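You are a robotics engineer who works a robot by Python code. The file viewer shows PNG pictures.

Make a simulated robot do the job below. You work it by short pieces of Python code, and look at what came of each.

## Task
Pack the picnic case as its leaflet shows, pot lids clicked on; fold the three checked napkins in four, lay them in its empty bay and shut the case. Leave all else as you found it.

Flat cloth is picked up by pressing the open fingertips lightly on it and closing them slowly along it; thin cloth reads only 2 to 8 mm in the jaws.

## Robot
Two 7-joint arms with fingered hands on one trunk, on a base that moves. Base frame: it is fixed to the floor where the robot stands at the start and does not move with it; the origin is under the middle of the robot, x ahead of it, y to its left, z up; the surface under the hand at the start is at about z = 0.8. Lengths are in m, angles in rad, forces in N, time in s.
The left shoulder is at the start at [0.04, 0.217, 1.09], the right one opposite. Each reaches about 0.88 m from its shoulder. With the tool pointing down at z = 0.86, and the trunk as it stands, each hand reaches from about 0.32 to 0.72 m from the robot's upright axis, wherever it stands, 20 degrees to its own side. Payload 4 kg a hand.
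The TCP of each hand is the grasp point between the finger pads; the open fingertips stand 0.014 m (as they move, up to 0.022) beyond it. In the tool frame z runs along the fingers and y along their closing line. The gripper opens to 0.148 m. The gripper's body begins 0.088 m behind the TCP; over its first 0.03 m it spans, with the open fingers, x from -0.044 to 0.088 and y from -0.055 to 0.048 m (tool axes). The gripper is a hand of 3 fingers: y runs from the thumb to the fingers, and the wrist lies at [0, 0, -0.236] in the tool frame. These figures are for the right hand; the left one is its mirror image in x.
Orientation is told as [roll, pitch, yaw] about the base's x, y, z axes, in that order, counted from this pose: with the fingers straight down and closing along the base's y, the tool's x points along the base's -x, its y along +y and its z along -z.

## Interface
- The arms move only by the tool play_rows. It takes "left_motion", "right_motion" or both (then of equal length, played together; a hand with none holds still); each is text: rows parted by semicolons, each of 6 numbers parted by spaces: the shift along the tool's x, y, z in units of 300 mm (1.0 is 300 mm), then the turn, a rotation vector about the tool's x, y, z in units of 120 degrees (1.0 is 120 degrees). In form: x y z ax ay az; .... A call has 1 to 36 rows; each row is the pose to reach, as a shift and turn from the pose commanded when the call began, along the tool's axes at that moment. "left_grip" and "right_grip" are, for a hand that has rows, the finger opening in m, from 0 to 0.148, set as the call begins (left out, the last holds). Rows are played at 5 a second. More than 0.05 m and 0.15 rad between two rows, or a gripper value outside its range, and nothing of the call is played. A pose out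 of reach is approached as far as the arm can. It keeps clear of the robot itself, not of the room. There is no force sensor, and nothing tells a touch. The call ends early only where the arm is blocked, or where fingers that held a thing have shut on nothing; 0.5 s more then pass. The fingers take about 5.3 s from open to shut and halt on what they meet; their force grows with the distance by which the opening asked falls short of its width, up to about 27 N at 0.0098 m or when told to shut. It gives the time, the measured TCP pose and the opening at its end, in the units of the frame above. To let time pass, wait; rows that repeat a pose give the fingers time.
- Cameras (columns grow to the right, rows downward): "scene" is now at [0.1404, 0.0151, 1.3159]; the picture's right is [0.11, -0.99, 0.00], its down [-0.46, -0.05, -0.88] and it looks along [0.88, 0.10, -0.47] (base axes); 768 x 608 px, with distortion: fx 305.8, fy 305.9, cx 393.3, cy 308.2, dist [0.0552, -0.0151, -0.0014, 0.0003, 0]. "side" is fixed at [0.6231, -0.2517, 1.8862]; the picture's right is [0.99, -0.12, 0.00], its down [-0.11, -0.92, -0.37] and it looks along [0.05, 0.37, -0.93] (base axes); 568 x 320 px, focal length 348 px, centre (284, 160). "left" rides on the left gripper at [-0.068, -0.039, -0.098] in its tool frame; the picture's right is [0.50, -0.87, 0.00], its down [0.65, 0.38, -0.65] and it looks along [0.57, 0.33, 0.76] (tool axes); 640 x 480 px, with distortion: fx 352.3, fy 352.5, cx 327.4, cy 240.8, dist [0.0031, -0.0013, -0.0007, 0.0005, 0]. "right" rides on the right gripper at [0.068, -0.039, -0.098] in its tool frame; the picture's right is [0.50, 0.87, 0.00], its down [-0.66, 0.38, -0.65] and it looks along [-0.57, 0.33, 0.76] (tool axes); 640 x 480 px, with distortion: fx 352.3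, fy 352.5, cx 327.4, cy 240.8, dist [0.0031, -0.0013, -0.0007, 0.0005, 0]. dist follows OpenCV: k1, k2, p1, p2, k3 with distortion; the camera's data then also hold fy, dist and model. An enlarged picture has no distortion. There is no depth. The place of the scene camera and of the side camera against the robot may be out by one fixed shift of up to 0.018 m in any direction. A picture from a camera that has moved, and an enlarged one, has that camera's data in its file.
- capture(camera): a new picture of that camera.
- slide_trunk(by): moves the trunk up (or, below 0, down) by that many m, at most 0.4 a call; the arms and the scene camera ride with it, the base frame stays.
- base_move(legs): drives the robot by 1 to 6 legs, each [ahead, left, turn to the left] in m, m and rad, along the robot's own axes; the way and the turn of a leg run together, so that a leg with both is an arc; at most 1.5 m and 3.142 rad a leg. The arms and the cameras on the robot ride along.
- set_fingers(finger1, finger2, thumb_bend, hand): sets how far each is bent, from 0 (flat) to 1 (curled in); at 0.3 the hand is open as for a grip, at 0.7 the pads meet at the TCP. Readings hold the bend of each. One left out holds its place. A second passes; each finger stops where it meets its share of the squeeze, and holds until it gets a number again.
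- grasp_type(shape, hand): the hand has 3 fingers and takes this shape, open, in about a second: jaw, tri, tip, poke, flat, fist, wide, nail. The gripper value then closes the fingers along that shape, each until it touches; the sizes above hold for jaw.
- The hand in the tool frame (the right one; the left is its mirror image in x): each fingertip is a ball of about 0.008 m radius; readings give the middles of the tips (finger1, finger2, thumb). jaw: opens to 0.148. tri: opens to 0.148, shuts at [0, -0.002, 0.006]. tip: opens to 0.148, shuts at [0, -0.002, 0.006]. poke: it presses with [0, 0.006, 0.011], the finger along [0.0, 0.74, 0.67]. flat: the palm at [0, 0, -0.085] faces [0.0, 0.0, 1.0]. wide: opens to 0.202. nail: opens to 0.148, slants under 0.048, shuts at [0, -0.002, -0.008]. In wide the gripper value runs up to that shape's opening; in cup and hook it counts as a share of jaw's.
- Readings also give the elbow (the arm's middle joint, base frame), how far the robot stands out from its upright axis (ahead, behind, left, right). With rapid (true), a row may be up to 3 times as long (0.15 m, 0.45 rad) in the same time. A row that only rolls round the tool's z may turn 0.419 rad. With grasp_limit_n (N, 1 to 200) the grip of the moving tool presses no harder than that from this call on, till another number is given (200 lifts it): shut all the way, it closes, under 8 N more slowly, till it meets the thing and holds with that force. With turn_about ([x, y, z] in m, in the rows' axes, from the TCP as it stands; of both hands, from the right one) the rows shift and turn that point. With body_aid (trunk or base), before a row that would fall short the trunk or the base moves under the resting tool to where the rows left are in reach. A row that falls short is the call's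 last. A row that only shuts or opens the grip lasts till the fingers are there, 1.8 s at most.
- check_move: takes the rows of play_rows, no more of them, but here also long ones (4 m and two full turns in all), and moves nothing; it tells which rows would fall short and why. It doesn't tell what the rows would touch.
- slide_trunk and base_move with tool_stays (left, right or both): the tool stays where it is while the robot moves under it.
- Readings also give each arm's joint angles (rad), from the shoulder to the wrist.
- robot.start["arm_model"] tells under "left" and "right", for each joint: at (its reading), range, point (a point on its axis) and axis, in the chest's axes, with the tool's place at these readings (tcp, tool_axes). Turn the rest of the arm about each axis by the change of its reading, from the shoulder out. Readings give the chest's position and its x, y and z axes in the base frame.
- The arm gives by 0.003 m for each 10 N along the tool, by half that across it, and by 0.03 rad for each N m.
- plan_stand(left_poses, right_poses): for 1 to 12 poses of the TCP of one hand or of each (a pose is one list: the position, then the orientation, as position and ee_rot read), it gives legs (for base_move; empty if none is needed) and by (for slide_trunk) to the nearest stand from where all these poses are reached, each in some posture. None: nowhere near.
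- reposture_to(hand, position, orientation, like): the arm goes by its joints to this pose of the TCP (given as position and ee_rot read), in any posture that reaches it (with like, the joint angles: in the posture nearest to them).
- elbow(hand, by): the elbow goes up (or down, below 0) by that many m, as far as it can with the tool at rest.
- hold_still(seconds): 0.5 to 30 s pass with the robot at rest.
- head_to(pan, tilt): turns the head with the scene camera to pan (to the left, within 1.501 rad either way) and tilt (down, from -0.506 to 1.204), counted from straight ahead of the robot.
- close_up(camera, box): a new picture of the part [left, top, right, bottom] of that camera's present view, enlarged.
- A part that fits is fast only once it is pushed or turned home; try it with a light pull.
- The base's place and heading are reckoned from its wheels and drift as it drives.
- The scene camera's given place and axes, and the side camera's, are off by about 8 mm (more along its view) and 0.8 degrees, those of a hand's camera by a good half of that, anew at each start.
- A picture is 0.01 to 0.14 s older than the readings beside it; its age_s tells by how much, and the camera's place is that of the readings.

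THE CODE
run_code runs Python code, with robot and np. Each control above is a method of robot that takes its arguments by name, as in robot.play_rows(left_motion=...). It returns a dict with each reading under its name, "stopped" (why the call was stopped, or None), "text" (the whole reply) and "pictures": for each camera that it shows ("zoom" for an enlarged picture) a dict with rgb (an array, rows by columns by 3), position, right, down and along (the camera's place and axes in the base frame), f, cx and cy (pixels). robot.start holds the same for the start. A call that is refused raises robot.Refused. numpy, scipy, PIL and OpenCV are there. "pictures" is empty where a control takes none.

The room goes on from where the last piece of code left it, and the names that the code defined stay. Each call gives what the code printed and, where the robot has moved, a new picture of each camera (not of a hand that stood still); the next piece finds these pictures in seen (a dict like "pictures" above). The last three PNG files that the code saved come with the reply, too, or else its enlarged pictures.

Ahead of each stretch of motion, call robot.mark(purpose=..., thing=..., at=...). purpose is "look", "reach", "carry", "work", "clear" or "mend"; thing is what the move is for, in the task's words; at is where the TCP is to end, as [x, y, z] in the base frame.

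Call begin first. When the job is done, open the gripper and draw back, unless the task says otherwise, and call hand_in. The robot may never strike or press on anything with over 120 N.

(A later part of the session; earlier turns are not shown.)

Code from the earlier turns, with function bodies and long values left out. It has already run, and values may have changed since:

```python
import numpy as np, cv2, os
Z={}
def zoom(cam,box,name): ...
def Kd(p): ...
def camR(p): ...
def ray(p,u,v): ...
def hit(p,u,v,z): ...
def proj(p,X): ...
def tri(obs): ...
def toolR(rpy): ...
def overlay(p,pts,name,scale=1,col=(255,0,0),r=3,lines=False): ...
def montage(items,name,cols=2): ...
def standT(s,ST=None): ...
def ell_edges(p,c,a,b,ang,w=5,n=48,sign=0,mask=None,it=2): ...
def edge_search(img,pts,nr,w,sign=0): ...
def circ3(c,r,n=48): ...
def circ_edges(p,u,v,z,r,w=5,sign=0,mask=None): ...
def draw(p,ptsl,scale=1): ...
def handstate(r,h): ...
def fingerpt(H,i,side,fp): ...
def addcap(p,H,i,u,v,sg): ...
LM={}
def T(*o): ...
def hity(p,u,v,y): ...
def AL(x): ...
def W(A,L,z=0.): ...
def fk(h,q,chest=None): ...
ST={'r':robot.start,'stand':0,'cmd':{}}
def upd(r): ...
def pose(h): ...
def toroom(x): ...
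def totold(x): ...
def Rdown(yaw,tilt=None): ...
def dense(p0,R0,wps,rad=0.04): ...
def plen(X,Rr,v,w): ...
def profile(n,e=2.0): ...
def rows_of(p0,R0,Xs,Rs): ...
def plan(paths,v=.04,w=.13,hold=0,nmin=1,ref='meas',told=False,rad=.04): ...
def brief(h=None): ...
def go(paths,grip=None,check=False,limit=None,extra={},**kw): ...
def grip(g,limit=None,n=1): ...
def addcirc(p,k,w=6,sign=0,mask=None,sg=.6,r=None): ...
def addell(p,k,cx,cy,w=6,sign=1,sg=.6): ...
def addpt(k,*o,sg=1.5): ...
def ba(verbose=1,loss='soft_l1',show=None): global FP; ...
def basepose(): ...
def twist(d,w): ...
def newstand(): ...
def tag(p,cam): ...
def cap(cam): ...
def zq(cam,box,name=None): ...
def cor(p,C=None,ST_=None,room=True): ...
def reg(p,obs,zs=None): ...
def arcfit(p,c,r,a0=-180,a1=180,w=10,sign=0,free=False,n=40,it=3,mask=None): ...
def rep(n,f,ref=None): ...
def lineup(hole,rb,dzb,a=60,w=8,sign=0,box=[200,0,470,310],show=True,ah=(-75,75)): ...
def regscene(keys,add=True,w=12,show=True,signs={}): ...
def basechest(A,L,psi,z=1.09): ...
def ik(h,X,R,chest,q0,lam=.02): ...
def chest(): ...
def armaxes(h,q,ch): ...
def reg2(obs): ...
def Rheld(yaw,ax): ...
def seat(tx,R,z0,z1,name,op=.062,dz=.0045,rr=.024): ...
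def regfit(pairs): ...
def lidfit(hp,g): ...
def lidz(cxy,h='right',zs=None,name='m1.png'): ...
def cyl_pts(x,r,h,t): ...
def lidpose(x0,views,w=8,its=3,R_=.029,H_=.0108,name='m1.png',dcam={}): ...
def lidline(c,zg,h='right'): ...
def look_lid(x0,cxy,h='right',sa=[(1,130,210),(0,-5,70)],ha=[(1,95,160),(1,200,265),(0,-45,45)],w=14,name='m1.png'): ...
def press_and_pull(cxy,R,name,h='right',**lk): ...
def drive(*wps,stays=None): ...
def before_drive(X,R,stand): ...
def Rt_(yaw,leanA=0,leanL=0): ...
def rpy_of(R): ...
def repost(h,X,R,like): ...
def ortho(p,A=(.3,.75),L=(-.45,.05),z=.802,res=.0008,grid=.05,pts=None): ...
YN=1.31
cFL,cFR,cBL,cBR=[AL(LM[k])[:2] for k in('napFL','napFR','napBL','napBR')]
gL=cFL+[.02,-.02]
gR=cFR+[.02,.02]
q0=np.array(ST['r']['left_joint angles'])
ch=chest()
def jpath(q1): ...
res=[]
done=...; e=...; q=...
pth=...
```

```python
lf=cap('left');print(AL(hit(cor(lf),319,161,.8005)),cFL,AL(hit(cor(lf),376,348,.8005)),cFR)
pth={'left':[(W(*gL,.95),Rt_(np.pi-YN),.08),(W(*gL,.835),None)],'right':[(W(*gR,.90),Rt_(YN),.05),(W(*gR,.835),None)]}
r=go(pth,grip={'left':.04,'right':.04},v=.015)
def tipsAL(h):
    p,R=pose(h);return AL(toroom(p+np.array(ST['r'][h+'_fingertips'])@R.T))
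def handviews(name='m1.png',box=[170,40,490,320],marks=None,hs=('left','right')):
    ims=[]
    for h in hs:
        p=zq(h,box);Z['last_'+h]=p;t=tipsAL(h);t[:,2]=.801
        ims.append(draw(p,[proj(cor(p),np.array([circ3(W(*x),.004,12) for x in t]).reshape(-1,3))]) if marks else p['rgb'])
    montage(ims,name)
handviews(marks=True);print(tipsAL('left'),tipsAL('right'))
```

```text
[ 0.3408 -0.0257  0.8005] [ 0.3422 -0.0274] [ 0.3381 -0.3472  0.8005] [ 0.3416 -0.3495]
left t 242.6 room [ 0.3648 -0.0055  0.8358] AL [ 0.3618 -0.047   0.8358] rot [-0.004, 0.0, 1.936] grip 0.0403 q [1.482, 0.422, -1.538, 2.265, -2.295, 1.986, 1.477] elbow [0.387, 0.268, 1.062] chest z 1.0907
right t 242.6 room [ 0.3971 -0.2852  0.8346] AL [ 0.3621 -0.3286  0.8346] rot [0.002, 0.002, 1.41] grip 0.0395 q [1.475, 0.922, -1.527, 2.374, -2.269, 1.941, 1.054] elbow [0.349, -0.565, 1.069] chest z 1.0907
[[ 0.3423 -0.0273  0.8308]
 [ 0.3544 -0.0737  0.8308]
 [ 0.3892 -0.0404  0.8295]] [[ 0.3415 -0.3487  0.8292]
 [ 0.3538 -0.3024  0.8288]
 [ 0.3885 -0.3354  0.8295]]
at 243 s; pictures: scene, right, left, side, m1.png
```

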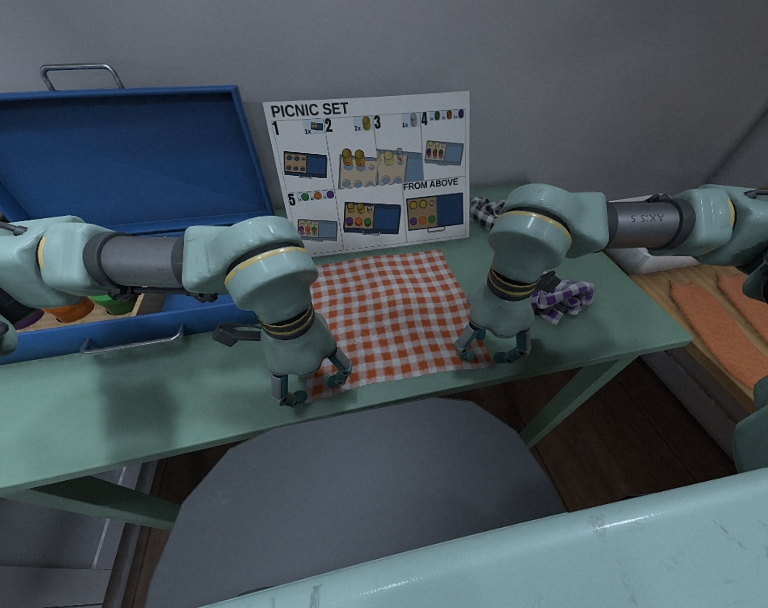

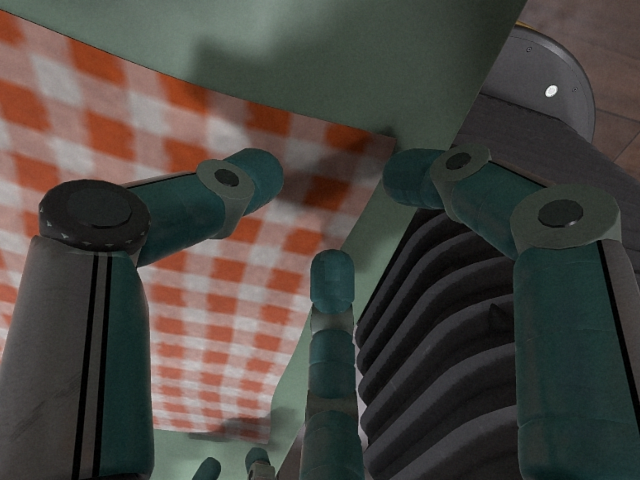

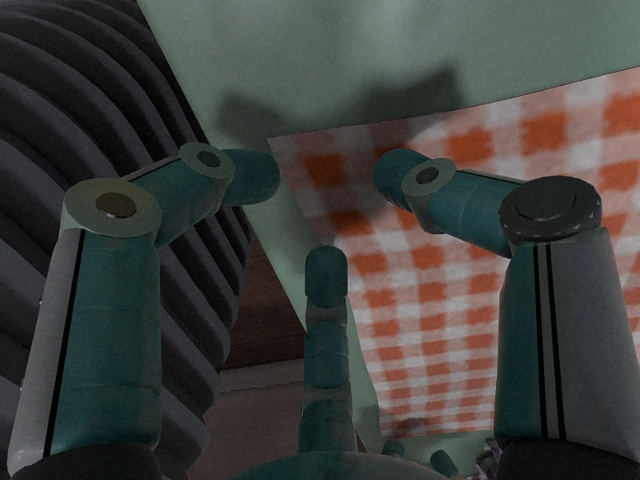

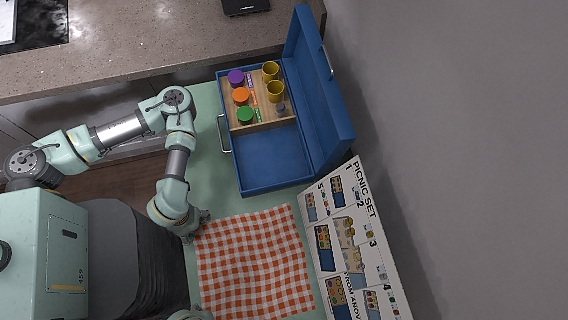

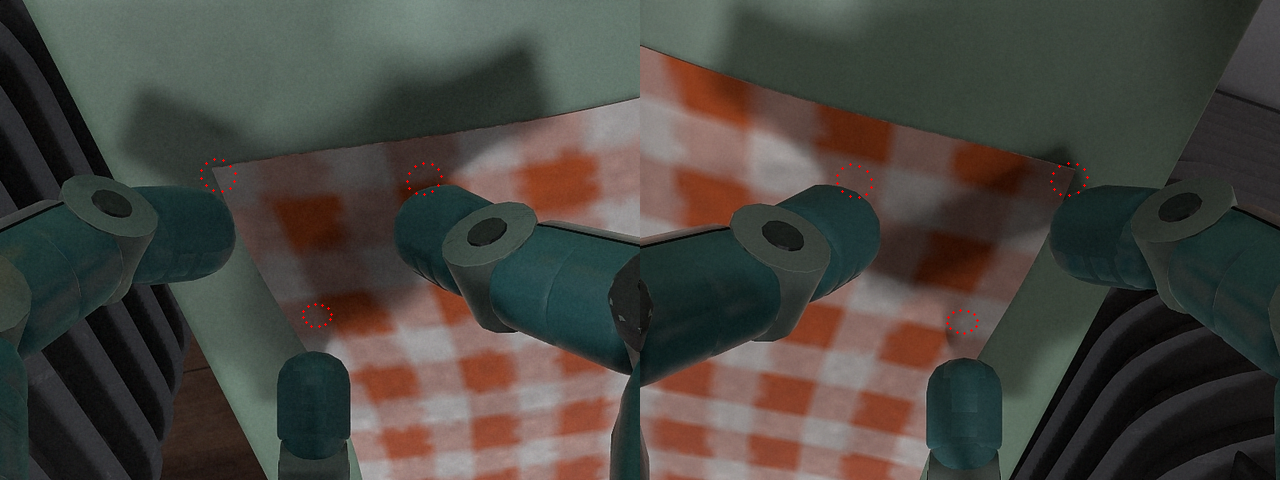

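```python
gL=cFL+[.0215,-.0215];gR=cFR+[.0215,.0215]
r=go({'left':[(W(*gL,.8145),Rt_(np.pi-YN))],'right':[(W(*gR,.8145),Rt_(YN))]},v=.007)
r=grip({'left':0.,'right':0.},limit=200,n=8)
handviews('m1.png')
robot.mark(purpose='work',thing='orange checked napkin',at=[float(v) for v in W(.645,-.335,.82)])
r=go({'left':[(W(gL[0]+.004,gL[1],.86),Rt_(np.pi-YN))],'right':[(W(gR[0]+.004,gR[1],.86),Rt_(YN))]},v=.012,ref='cmd')
handviews('m2.png')
```

```text
left t 244.2 room [ 0.3667 -0.0072  0.8153] AL [ 0.3635 -0.0489  0.8153] rot [-0.003, -0.002, 1.927] grip 0.0403 q [1.445, 0.419, -1.574, 2.25, -2.339, 1.958, 1.47] elbow [0.386, 0.267, 1.048] chest z 1.0907
right t 244.2 room [ 0.3982 -0.2845  0.8159] AL [ 0.3632 -0.328   0.8159] rot [0.0, 0.002, 1.41] grip 0.0393 q [1.431, 0.918, -1.548, 2.363, -2.313, 1.911, 1.065] elbow [0.348, -0.564, 1.058] chest z 1.0907
left t 248.3 room [ 0.3667 -0.0071  0.8148] AL [ 0.3635 -0.0488  0.8148] rot [-0.002, -0.002, 1.927] grip 0.0 q [1.445, 0.419, -1.574, 2.246, -2.337, 1.957, 1.468] elbow [0.386, 0.267, 1.048] chest z 1.0906
right t 248.3 room [ 0.398  -0.2834  0.8175] AL [ 0.3632 -0.3269  0.8175] rot [0.0, -0.003, 1.412] grip 0.0 q [1.431, 0.92, -1.543, 2.363, -2.307, 1.908, 1.063] elbow [0.348, -0.565, 1.058] chest z 1.0906
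left tips [[0.002, 0.0073, 0.0052], [0.0086, 0.0006, 0.0001], [0.0006, -0.0016, 0.0048]] bend [0.72, 0.72, 0.7]
right tips [[0.0007, 0.0059, 0.0068], [-0.0075, 0.0023, 0.0081], [-0.0002, -0.0034, 0.0082]] bend [0.71, 0.69, 0.7]
STOPPED: stopped in row 1 (right hand): the held thing left the tool; the commanded pose is now the measured one
left t 250.2 room [ 0.367  -0.0078  0.8164] AL [ 0.3637 -0.0495  0.8164] rot [-0.002, -0.002, 1.927] grip 0.0 q [1.449, 0.417, -1.571, 2.248, -2.335, 1.96, 1.47] elbow [0.386, 0.266, 1.049] chest z 1.0906
right t 250.2 room [ 0.3984 -0.2841  0.8161] AL [ 0.3635 -0.3276  0.8161] rot [0.0, 0.0, 1.41] grip 0.0 q [1.431, 0.918, -1.546, 2.365, -2.311, 1.909, 1.066] elbow [0.348, -0.564, 1.058] chest z 1.0906
at 252 s; pictures: scene, right, left, side, m1.png, m2.png
```

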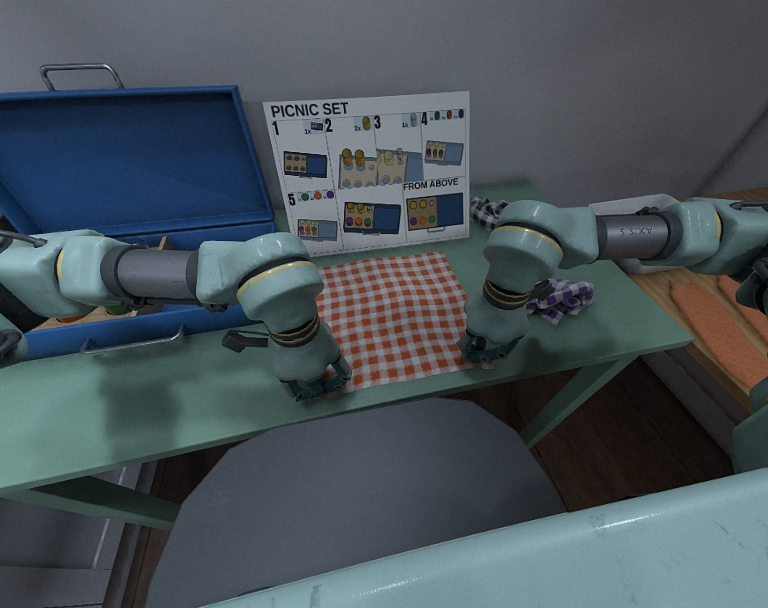

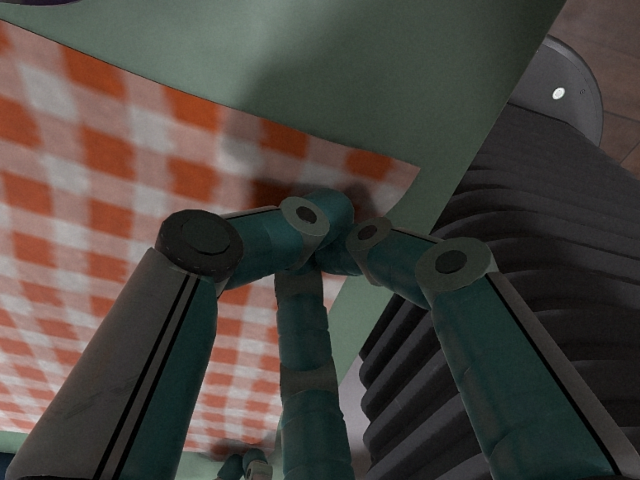

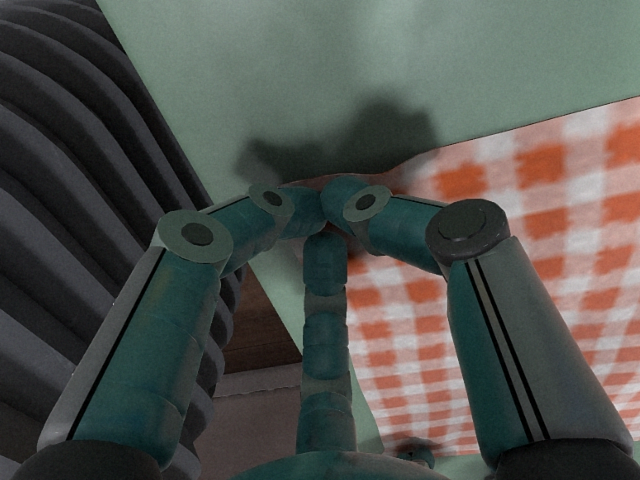

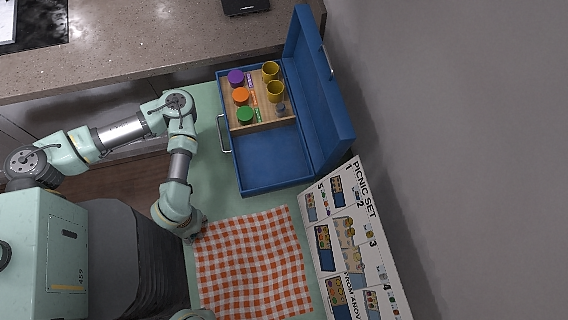

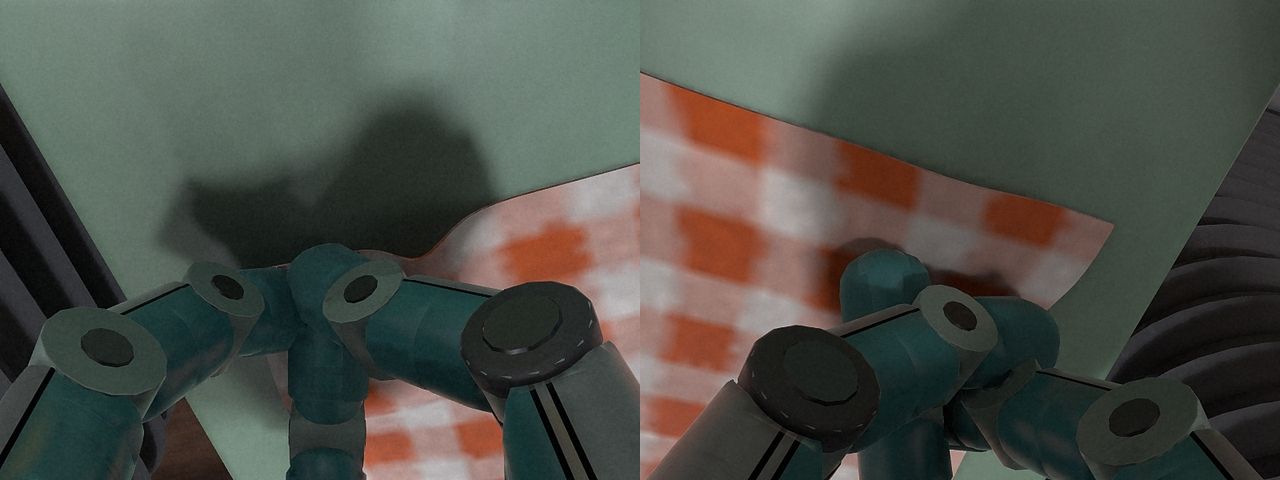

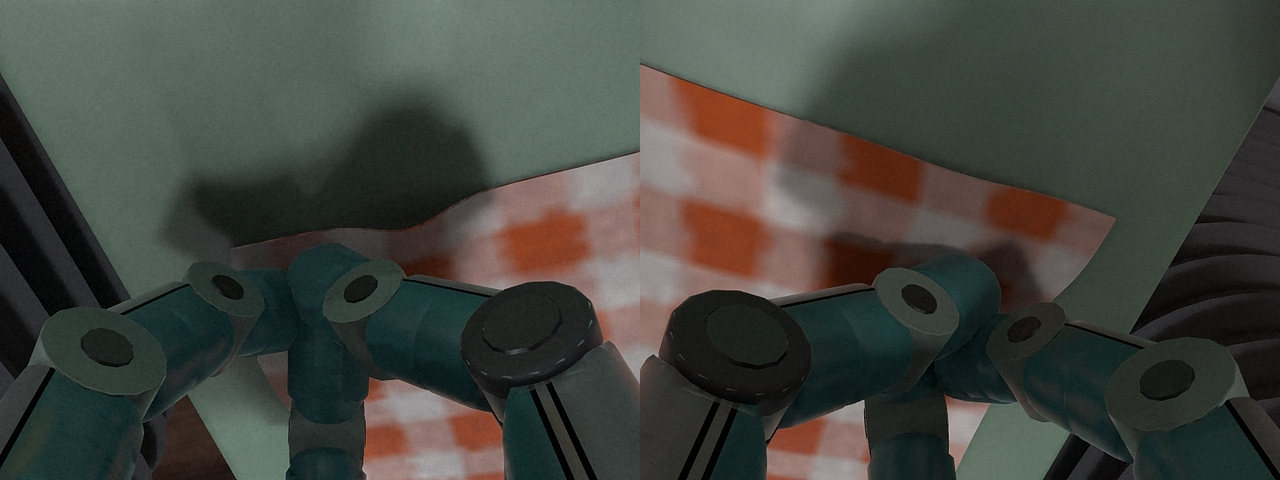

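```python
robot.mark(purpose='mend',thing='orange checked napkin',at=[float(v) for v in W(.355,-.325,.815)])
YN=np.pi/2
r=go({'left':[(W(.358,-.055,.835),Rt_(np.pi-YN))],'right':[(W(.358,-.322,.835),Rt_(YN))]},v=.007,grip={'left':.012,'right':.012},limit=12)
def fingers(h,f1=None,f2=None,th=None):
    kw={k:float(v) for k,v in dict(finger1=f1,finger2=f2,thumb_bend=th).items() if v is not None}
    r=upd(robot.set_fingers(hand=h,**kw));print(h,'t',r['t'],'bend',r[h+'_bend'],'tips',r[h+'_fingertips'],'w',r[h+'_grip_width'],'z',r[h+'_position'][2]);return r
fingers('left',th=.44);fingers('right',th=.44)
handviews(marks=True);print(tipsAL('left'),tipsAL('right'))
s=zq('scene',[280,200,520,410]);montage([ortho(s),ortho(zq('side',[170,185,330,320]))],'m2.png')
```

```text
left t 253.6 room [ 0.3619 -0.0135  0.8348] AL [ 0.358  -0.0545  0.8348] rot [0.002, 0.003, 1.67] grip 0.0127 q [1.51, 0.401, -1.574, 2.264, -2.258, 1.927, 1.262] elbow [0.39, 0.261, 1.07] chest z 1.0906
right t 253.6 room [ 0.3919 -0.2788  0.8351] AL [ 0.3576 -0.3216  0.8351] rot [0.004, -0.003, 1.667] grip 0.0122 q [1.501, 0.908, -1.559, 2.389, -2.248, 1.911, 0.846] elbow [0.353, -0.561, 1.074] chest z 1.0906
left t 255.1 bend [0.67, 0.67, 0.49] tips [[-0.0118, 0.0067, 0.0063], [0.0112, 0.0068, 0.0063], [-0.0002, -0.0497, 0.0067]] w 0.0434 z 0.8348
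right t 256.6 bend [0.66, 0.67, 0.49] tips [[0.0138, 0.0084, 0.0058], [-0.0121, 0.007, 0.0065], [-0.0008, -0.0486, 0.0073]] w 0.0435 z 0.8351
[[ 0.3513 -0.0435  0.8285]
 [ 0.3512 -0.0665  0.8285]
 [ 0.4133 -0.0544  0.8283]] [[ 0.3494 -0.3354  0.8293]
 [ 0.3508 -0.3095  0.8287]
 [ 0.4064 -0.3209  0.8276]]
at 257 s; pictures: scene, right, left, side, m1.png, m2.png
```

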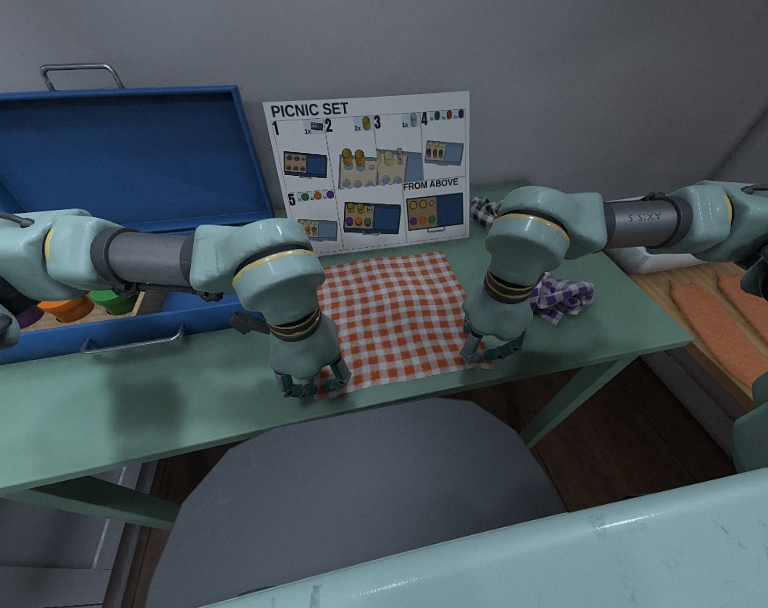

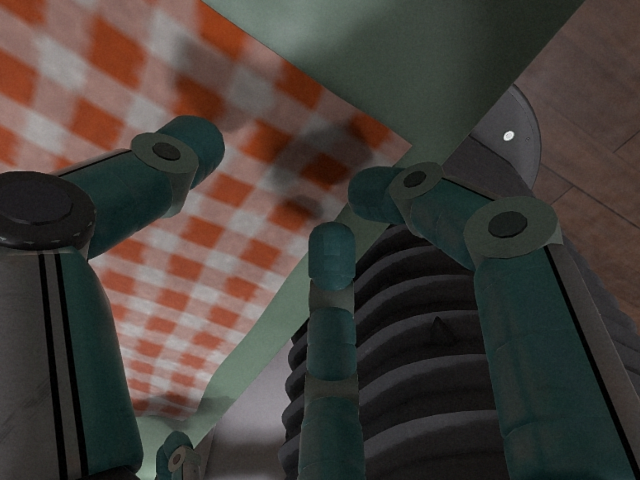

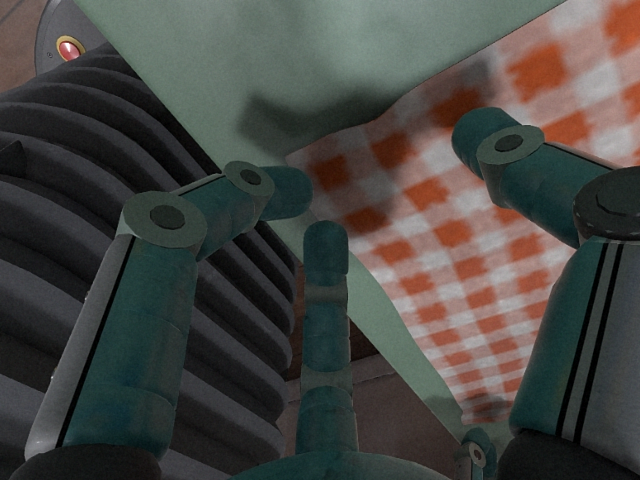

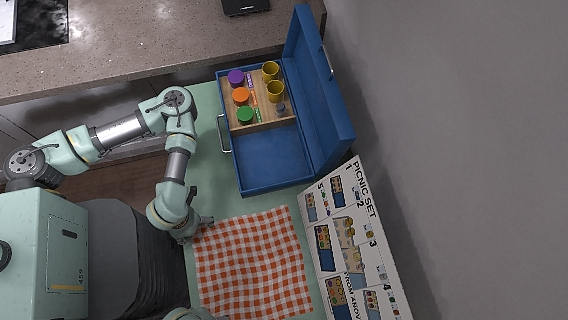

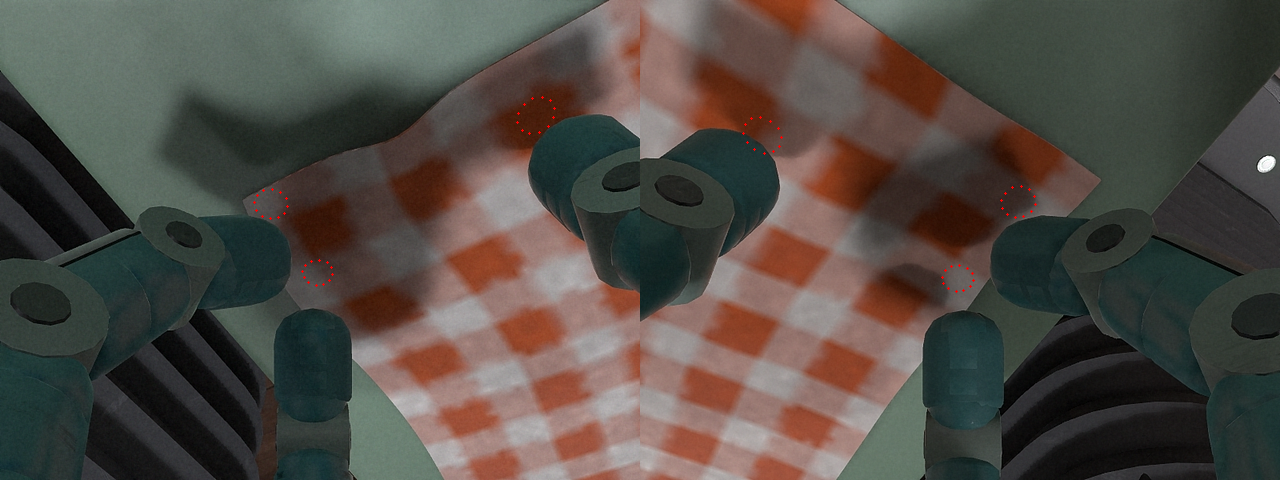

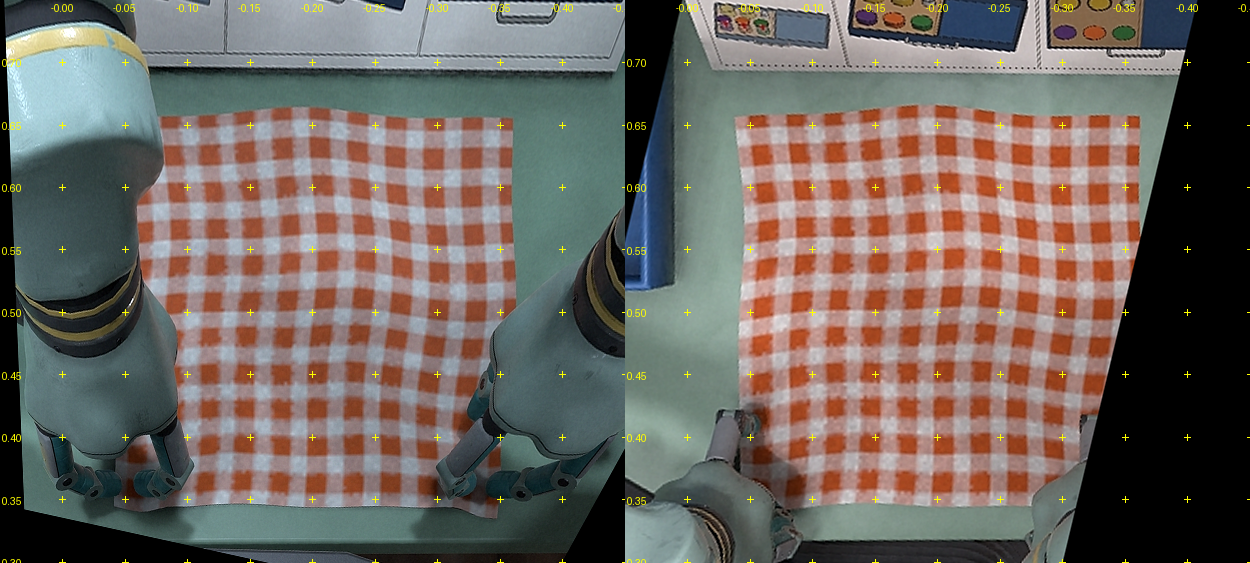

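```python
gL=np.array([.358,-.060]);gR=np.array([.353,-.325])
r=go({'left':[(W(*gL,.8135),Rt_(YN))],'right':[(W(*gR,.8135),Rt_(YN))]},v=.007)
print(tipsAL('left'),tipsAL('right'))
fingers('left',th=.58);fingers('right',th=.58)
handviews()
```

```text
left t 258.2 room [ 0.3621 -0.0181  0.8151] AL [ 0.3577 -0.0591  0.8151] rot [0.0, -0.005, 1.672] grip 0.0491 q [1.478, 0.38, -1.613, 2.243, -2.302, 1.911, 1.274] elbow [0.392, 0.254, 1.058] chest z 1.0908
right t 258.2 room [ 0.3875 -0.283   0.8153] AL [ 0.3528 -0.3252  0.8153] rot [-0.007, -0.002, 1.667] grip 0.0486 q [1.454, 0.922, -1.585, 2.407, -2.309, 1.88, 0.866] elbow [0.348, -0.565, 1.062] chest z 1.0908
[[ 0.351  -0.0473  0.8089]
 [ 0.3508 -0.071   0.8092]
 [ 0.413  -0.0582  0.8087]] [[ 0.3461 -0.3377  0.8099]
 [ 0.347  -0.3131  0.8108]
 [ 0.4087 -0.3256  0.8102]]
left t 259.2 bend [0.67, 0.67, 0.57] tips [[-0.0118, 0.0067, 0.0063], [0.0119, 0.007, 0.0058], [0.0, -0.0325, 0.0064]] w 0.0272 z 0.8152
right t 260.0 bend [0.67, 0.67, 0.56] tips [[0.0125, 0.0067, 0.0053], [-0.0121, 0.0058, 0.0045], [-0.0006, -0.0342, 0.0059]] w 0.0273 z 0.8153
at 260 s; pictures: scene, right, left, side, m1.png
```

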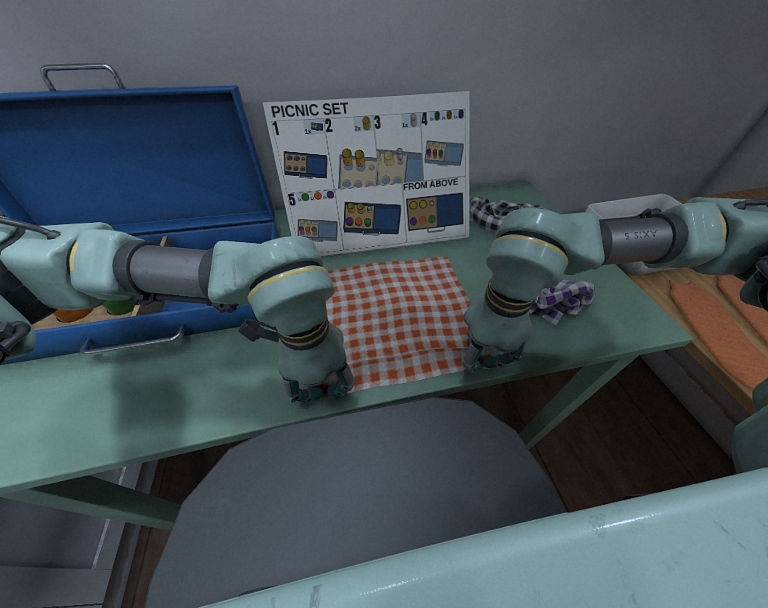

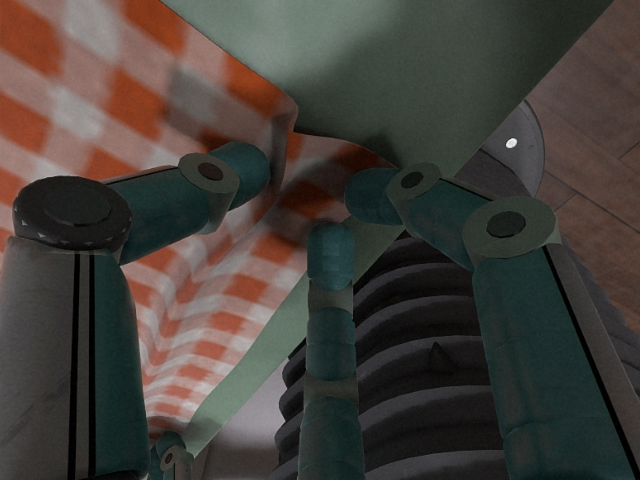

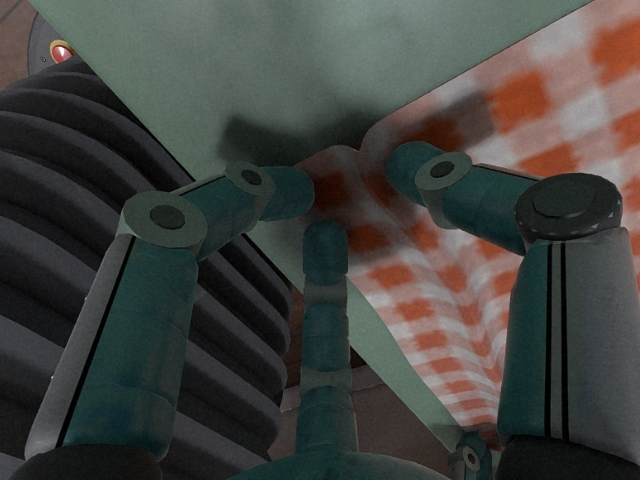

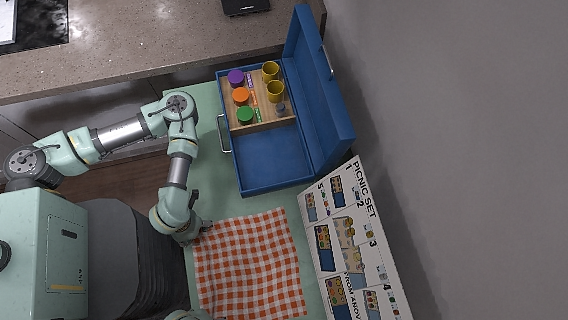

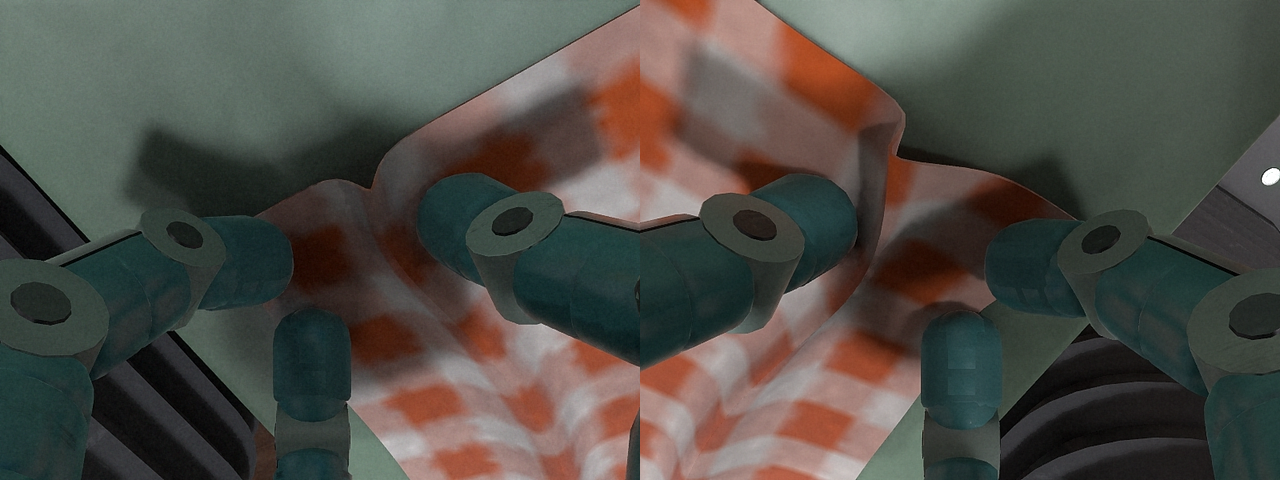

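```python
fingers('left',th=.74);fingers('right',th=.74)
handviews()
```

```text
left t 261.8 bend [0.67, 0.67, 0.69] tips [[-0.0118, 0.0067, 0.0063], [0.0119, 0.007, 0.0058], [-0.0004, -0.0057, 0.0036]] w 0.0027 z 0.815
right t 263.4 bend [0.67, 0.67, 0.68] tips [[0.0112, 0.0085, 0.0057], [-0.0118, 0.0068, 0.0062], [0.0003, -0.0104, 0.0044]] w 0.0069 z 0.8155
at 264 s; pictures: scene, right, left, side, m1.png
```

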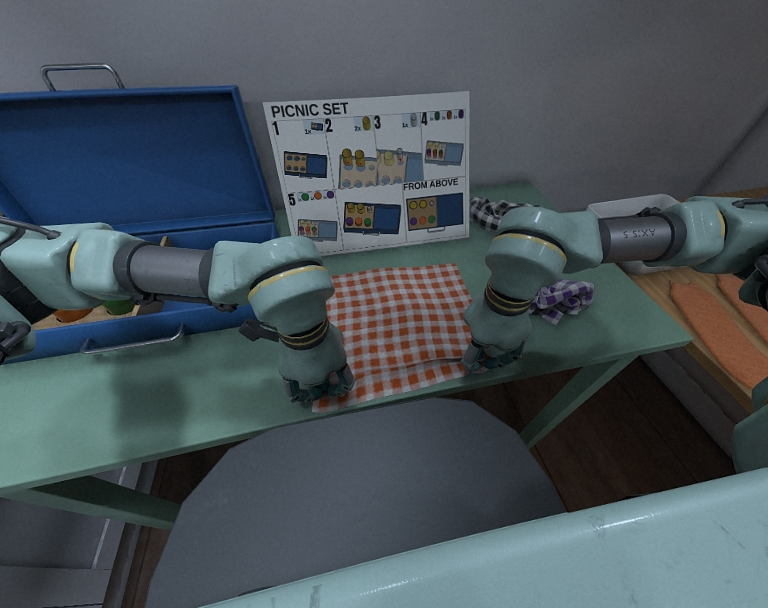

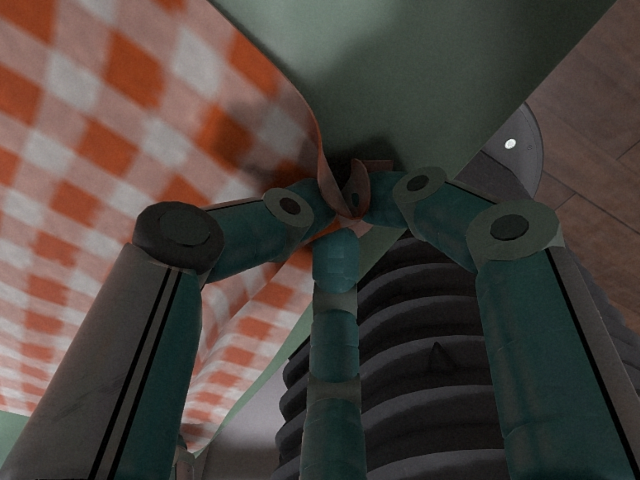

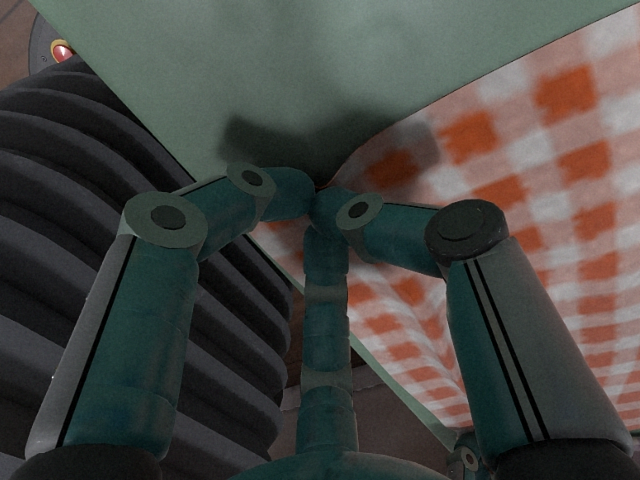

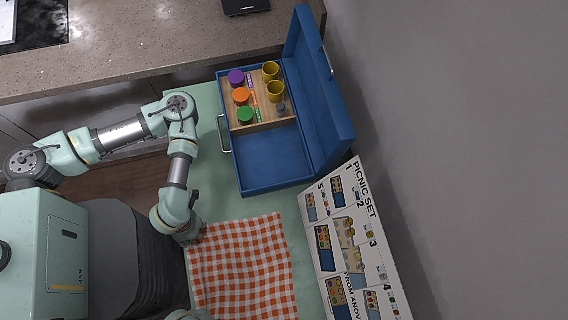

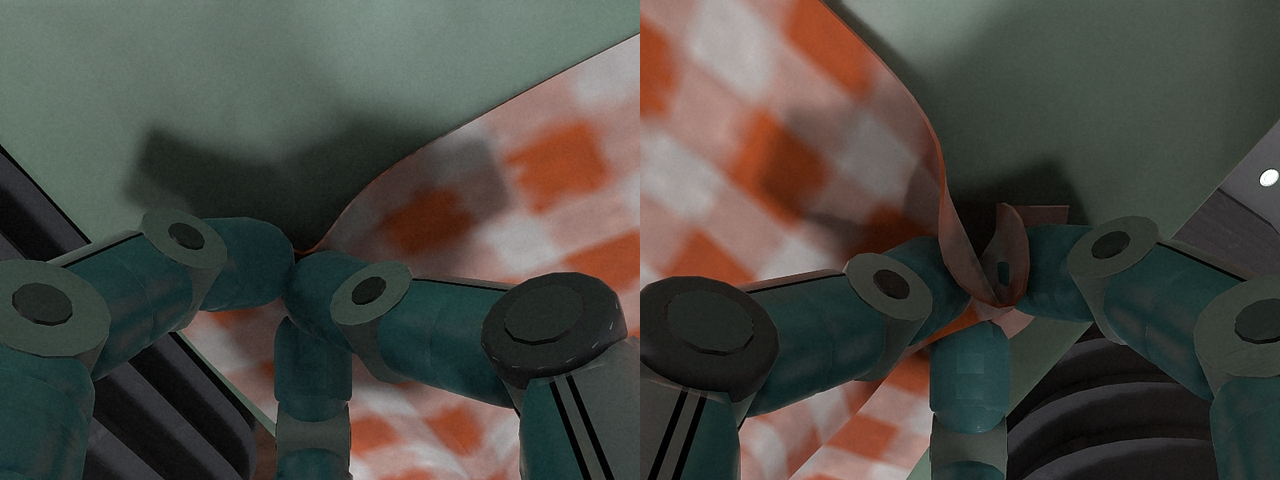

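```python
r=go({'left':[(W(.352,-.062,.835),Rt_(YN))]},v=.008)
fingers('left',th=.40)
handviews(marks=True)
s=zq('scene',[280,220,520,430]);montage([ortho(s),ortho(zq('side',[170,185,330,320]))],'m2.png')
```

```text
left t 265.3 room [ 0.3566 -0.0217  0.8333] AL [ 0.3518 -0.0621  0.8333] rot [-0.005, 0.004, 1.663] grip 0.0004 q [1.506, 0.374, -1.576, 2.272, -2.272, 1.932, 1.288] elbow [0.394, 0.252, 1.068] chest z 1.0907
left t 266.7 bend [0.67, 0.67, 0.58] tips [[-0.0118, 0.0067, 0.0063], [0.0117, 0.0069, 0.0061], [0.0, -0.0384, 0.0094]] w 0.0328 z 0.8334
at 267 s; pictures: scene, left, side, m1.png, m2.png
```

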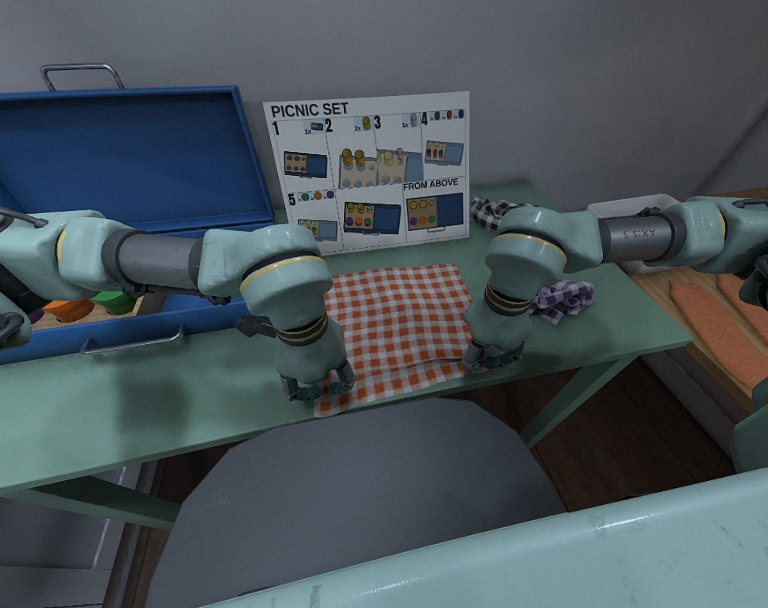

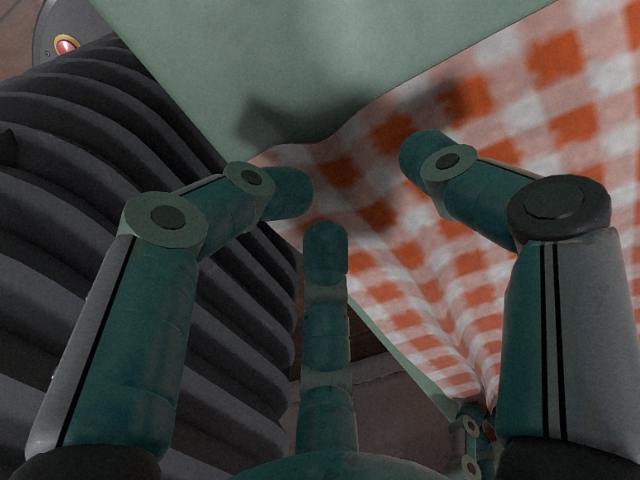

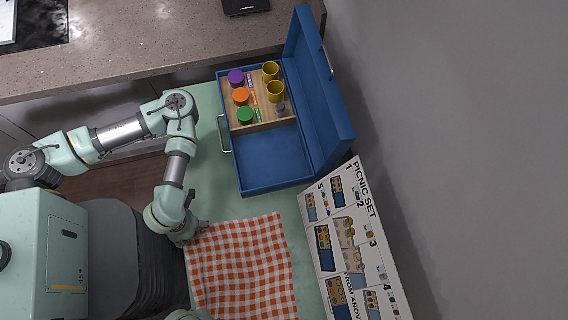

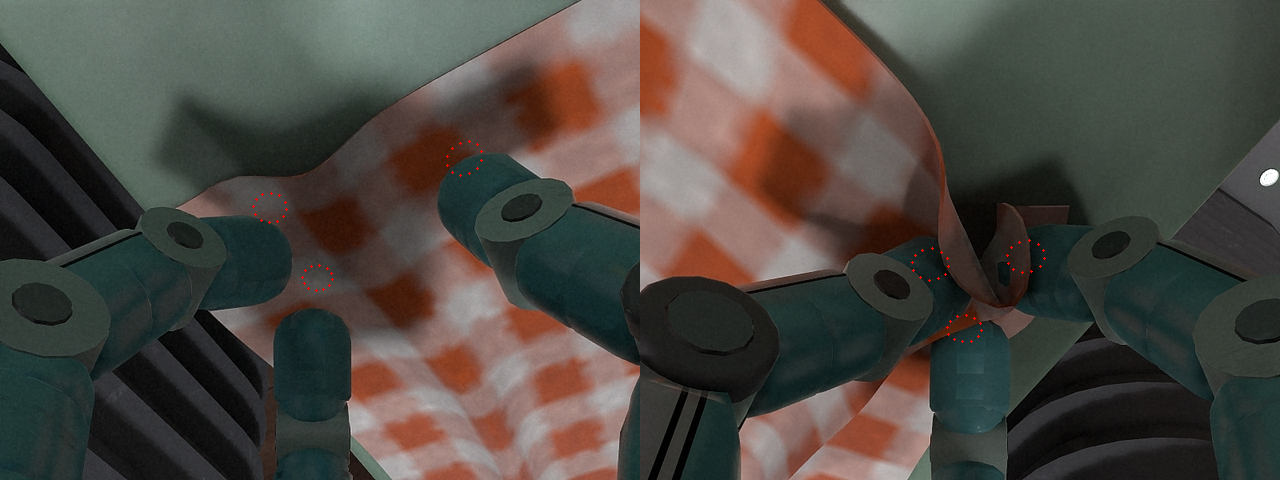

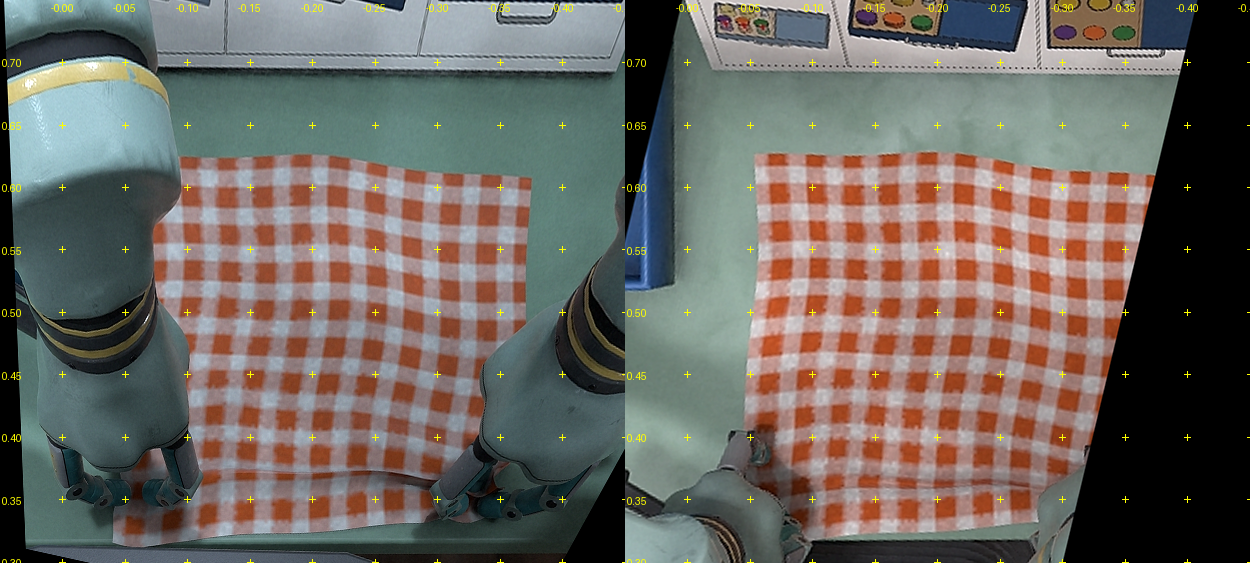

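```python
fingers('left',th=.43)
r=go({'left':[(W(.334,-.064,.825),Rt_(YN,-.8),.005),(W(.334,-.064,.8122),None)]},v=.007)
print(tipsAL('left'))
fingers('left',th=.58)
handviews('m1.png',hs=['left'])
fingers('left',th=.74)
handviews('m2.png',hs=['left'])
```

```text
left t 267.6 bend [0.67, 0.67, 0.45] tips [[-0.0118, 0.0067, 0.0063], [0.0117, 0.0069, 0.0061], [0.0002, -0.0569, 0.0057]] w 0.0508 z 0.8334
left t 269.3 room [ 0.3384 -0.0257  0.8149] AL [ 0.3332 -0.0641  0.8149] rot [-0.014, -0.003, 1.67] grip 0.051 q [1.466, 0.346, -1.614, 2.323, -2.34, 1.939, 1.374] elbow [0.396, 0.242, 1.054] chest z 1.0908
[[ 0.326  -0.0518  0.8097]
 [ 0.3268 -0.0763  0.8097]
 [ 0.391  -0.0635  0.8103]]
left t 270.5 bend [0.67, 0.68, 0.56] tips [[-0.0123, 0.0073, 0.0051], [0.0113, 0.0068, 0.0048], [-0.0002, -0.0332, 0.0059]] w 0.0263 z 0.815
left t 272.0 bend [0.67, 0.67, 0.68] tips [[-0.011, 0.0075, 0.0054], [0.0111, 0.0066, 0.0051], [0.0001, -0.0097, 0.006]] w 0.0062 z 0.8151
at 272 s; pictures: scene, left, side, m1.png, m2.png
```

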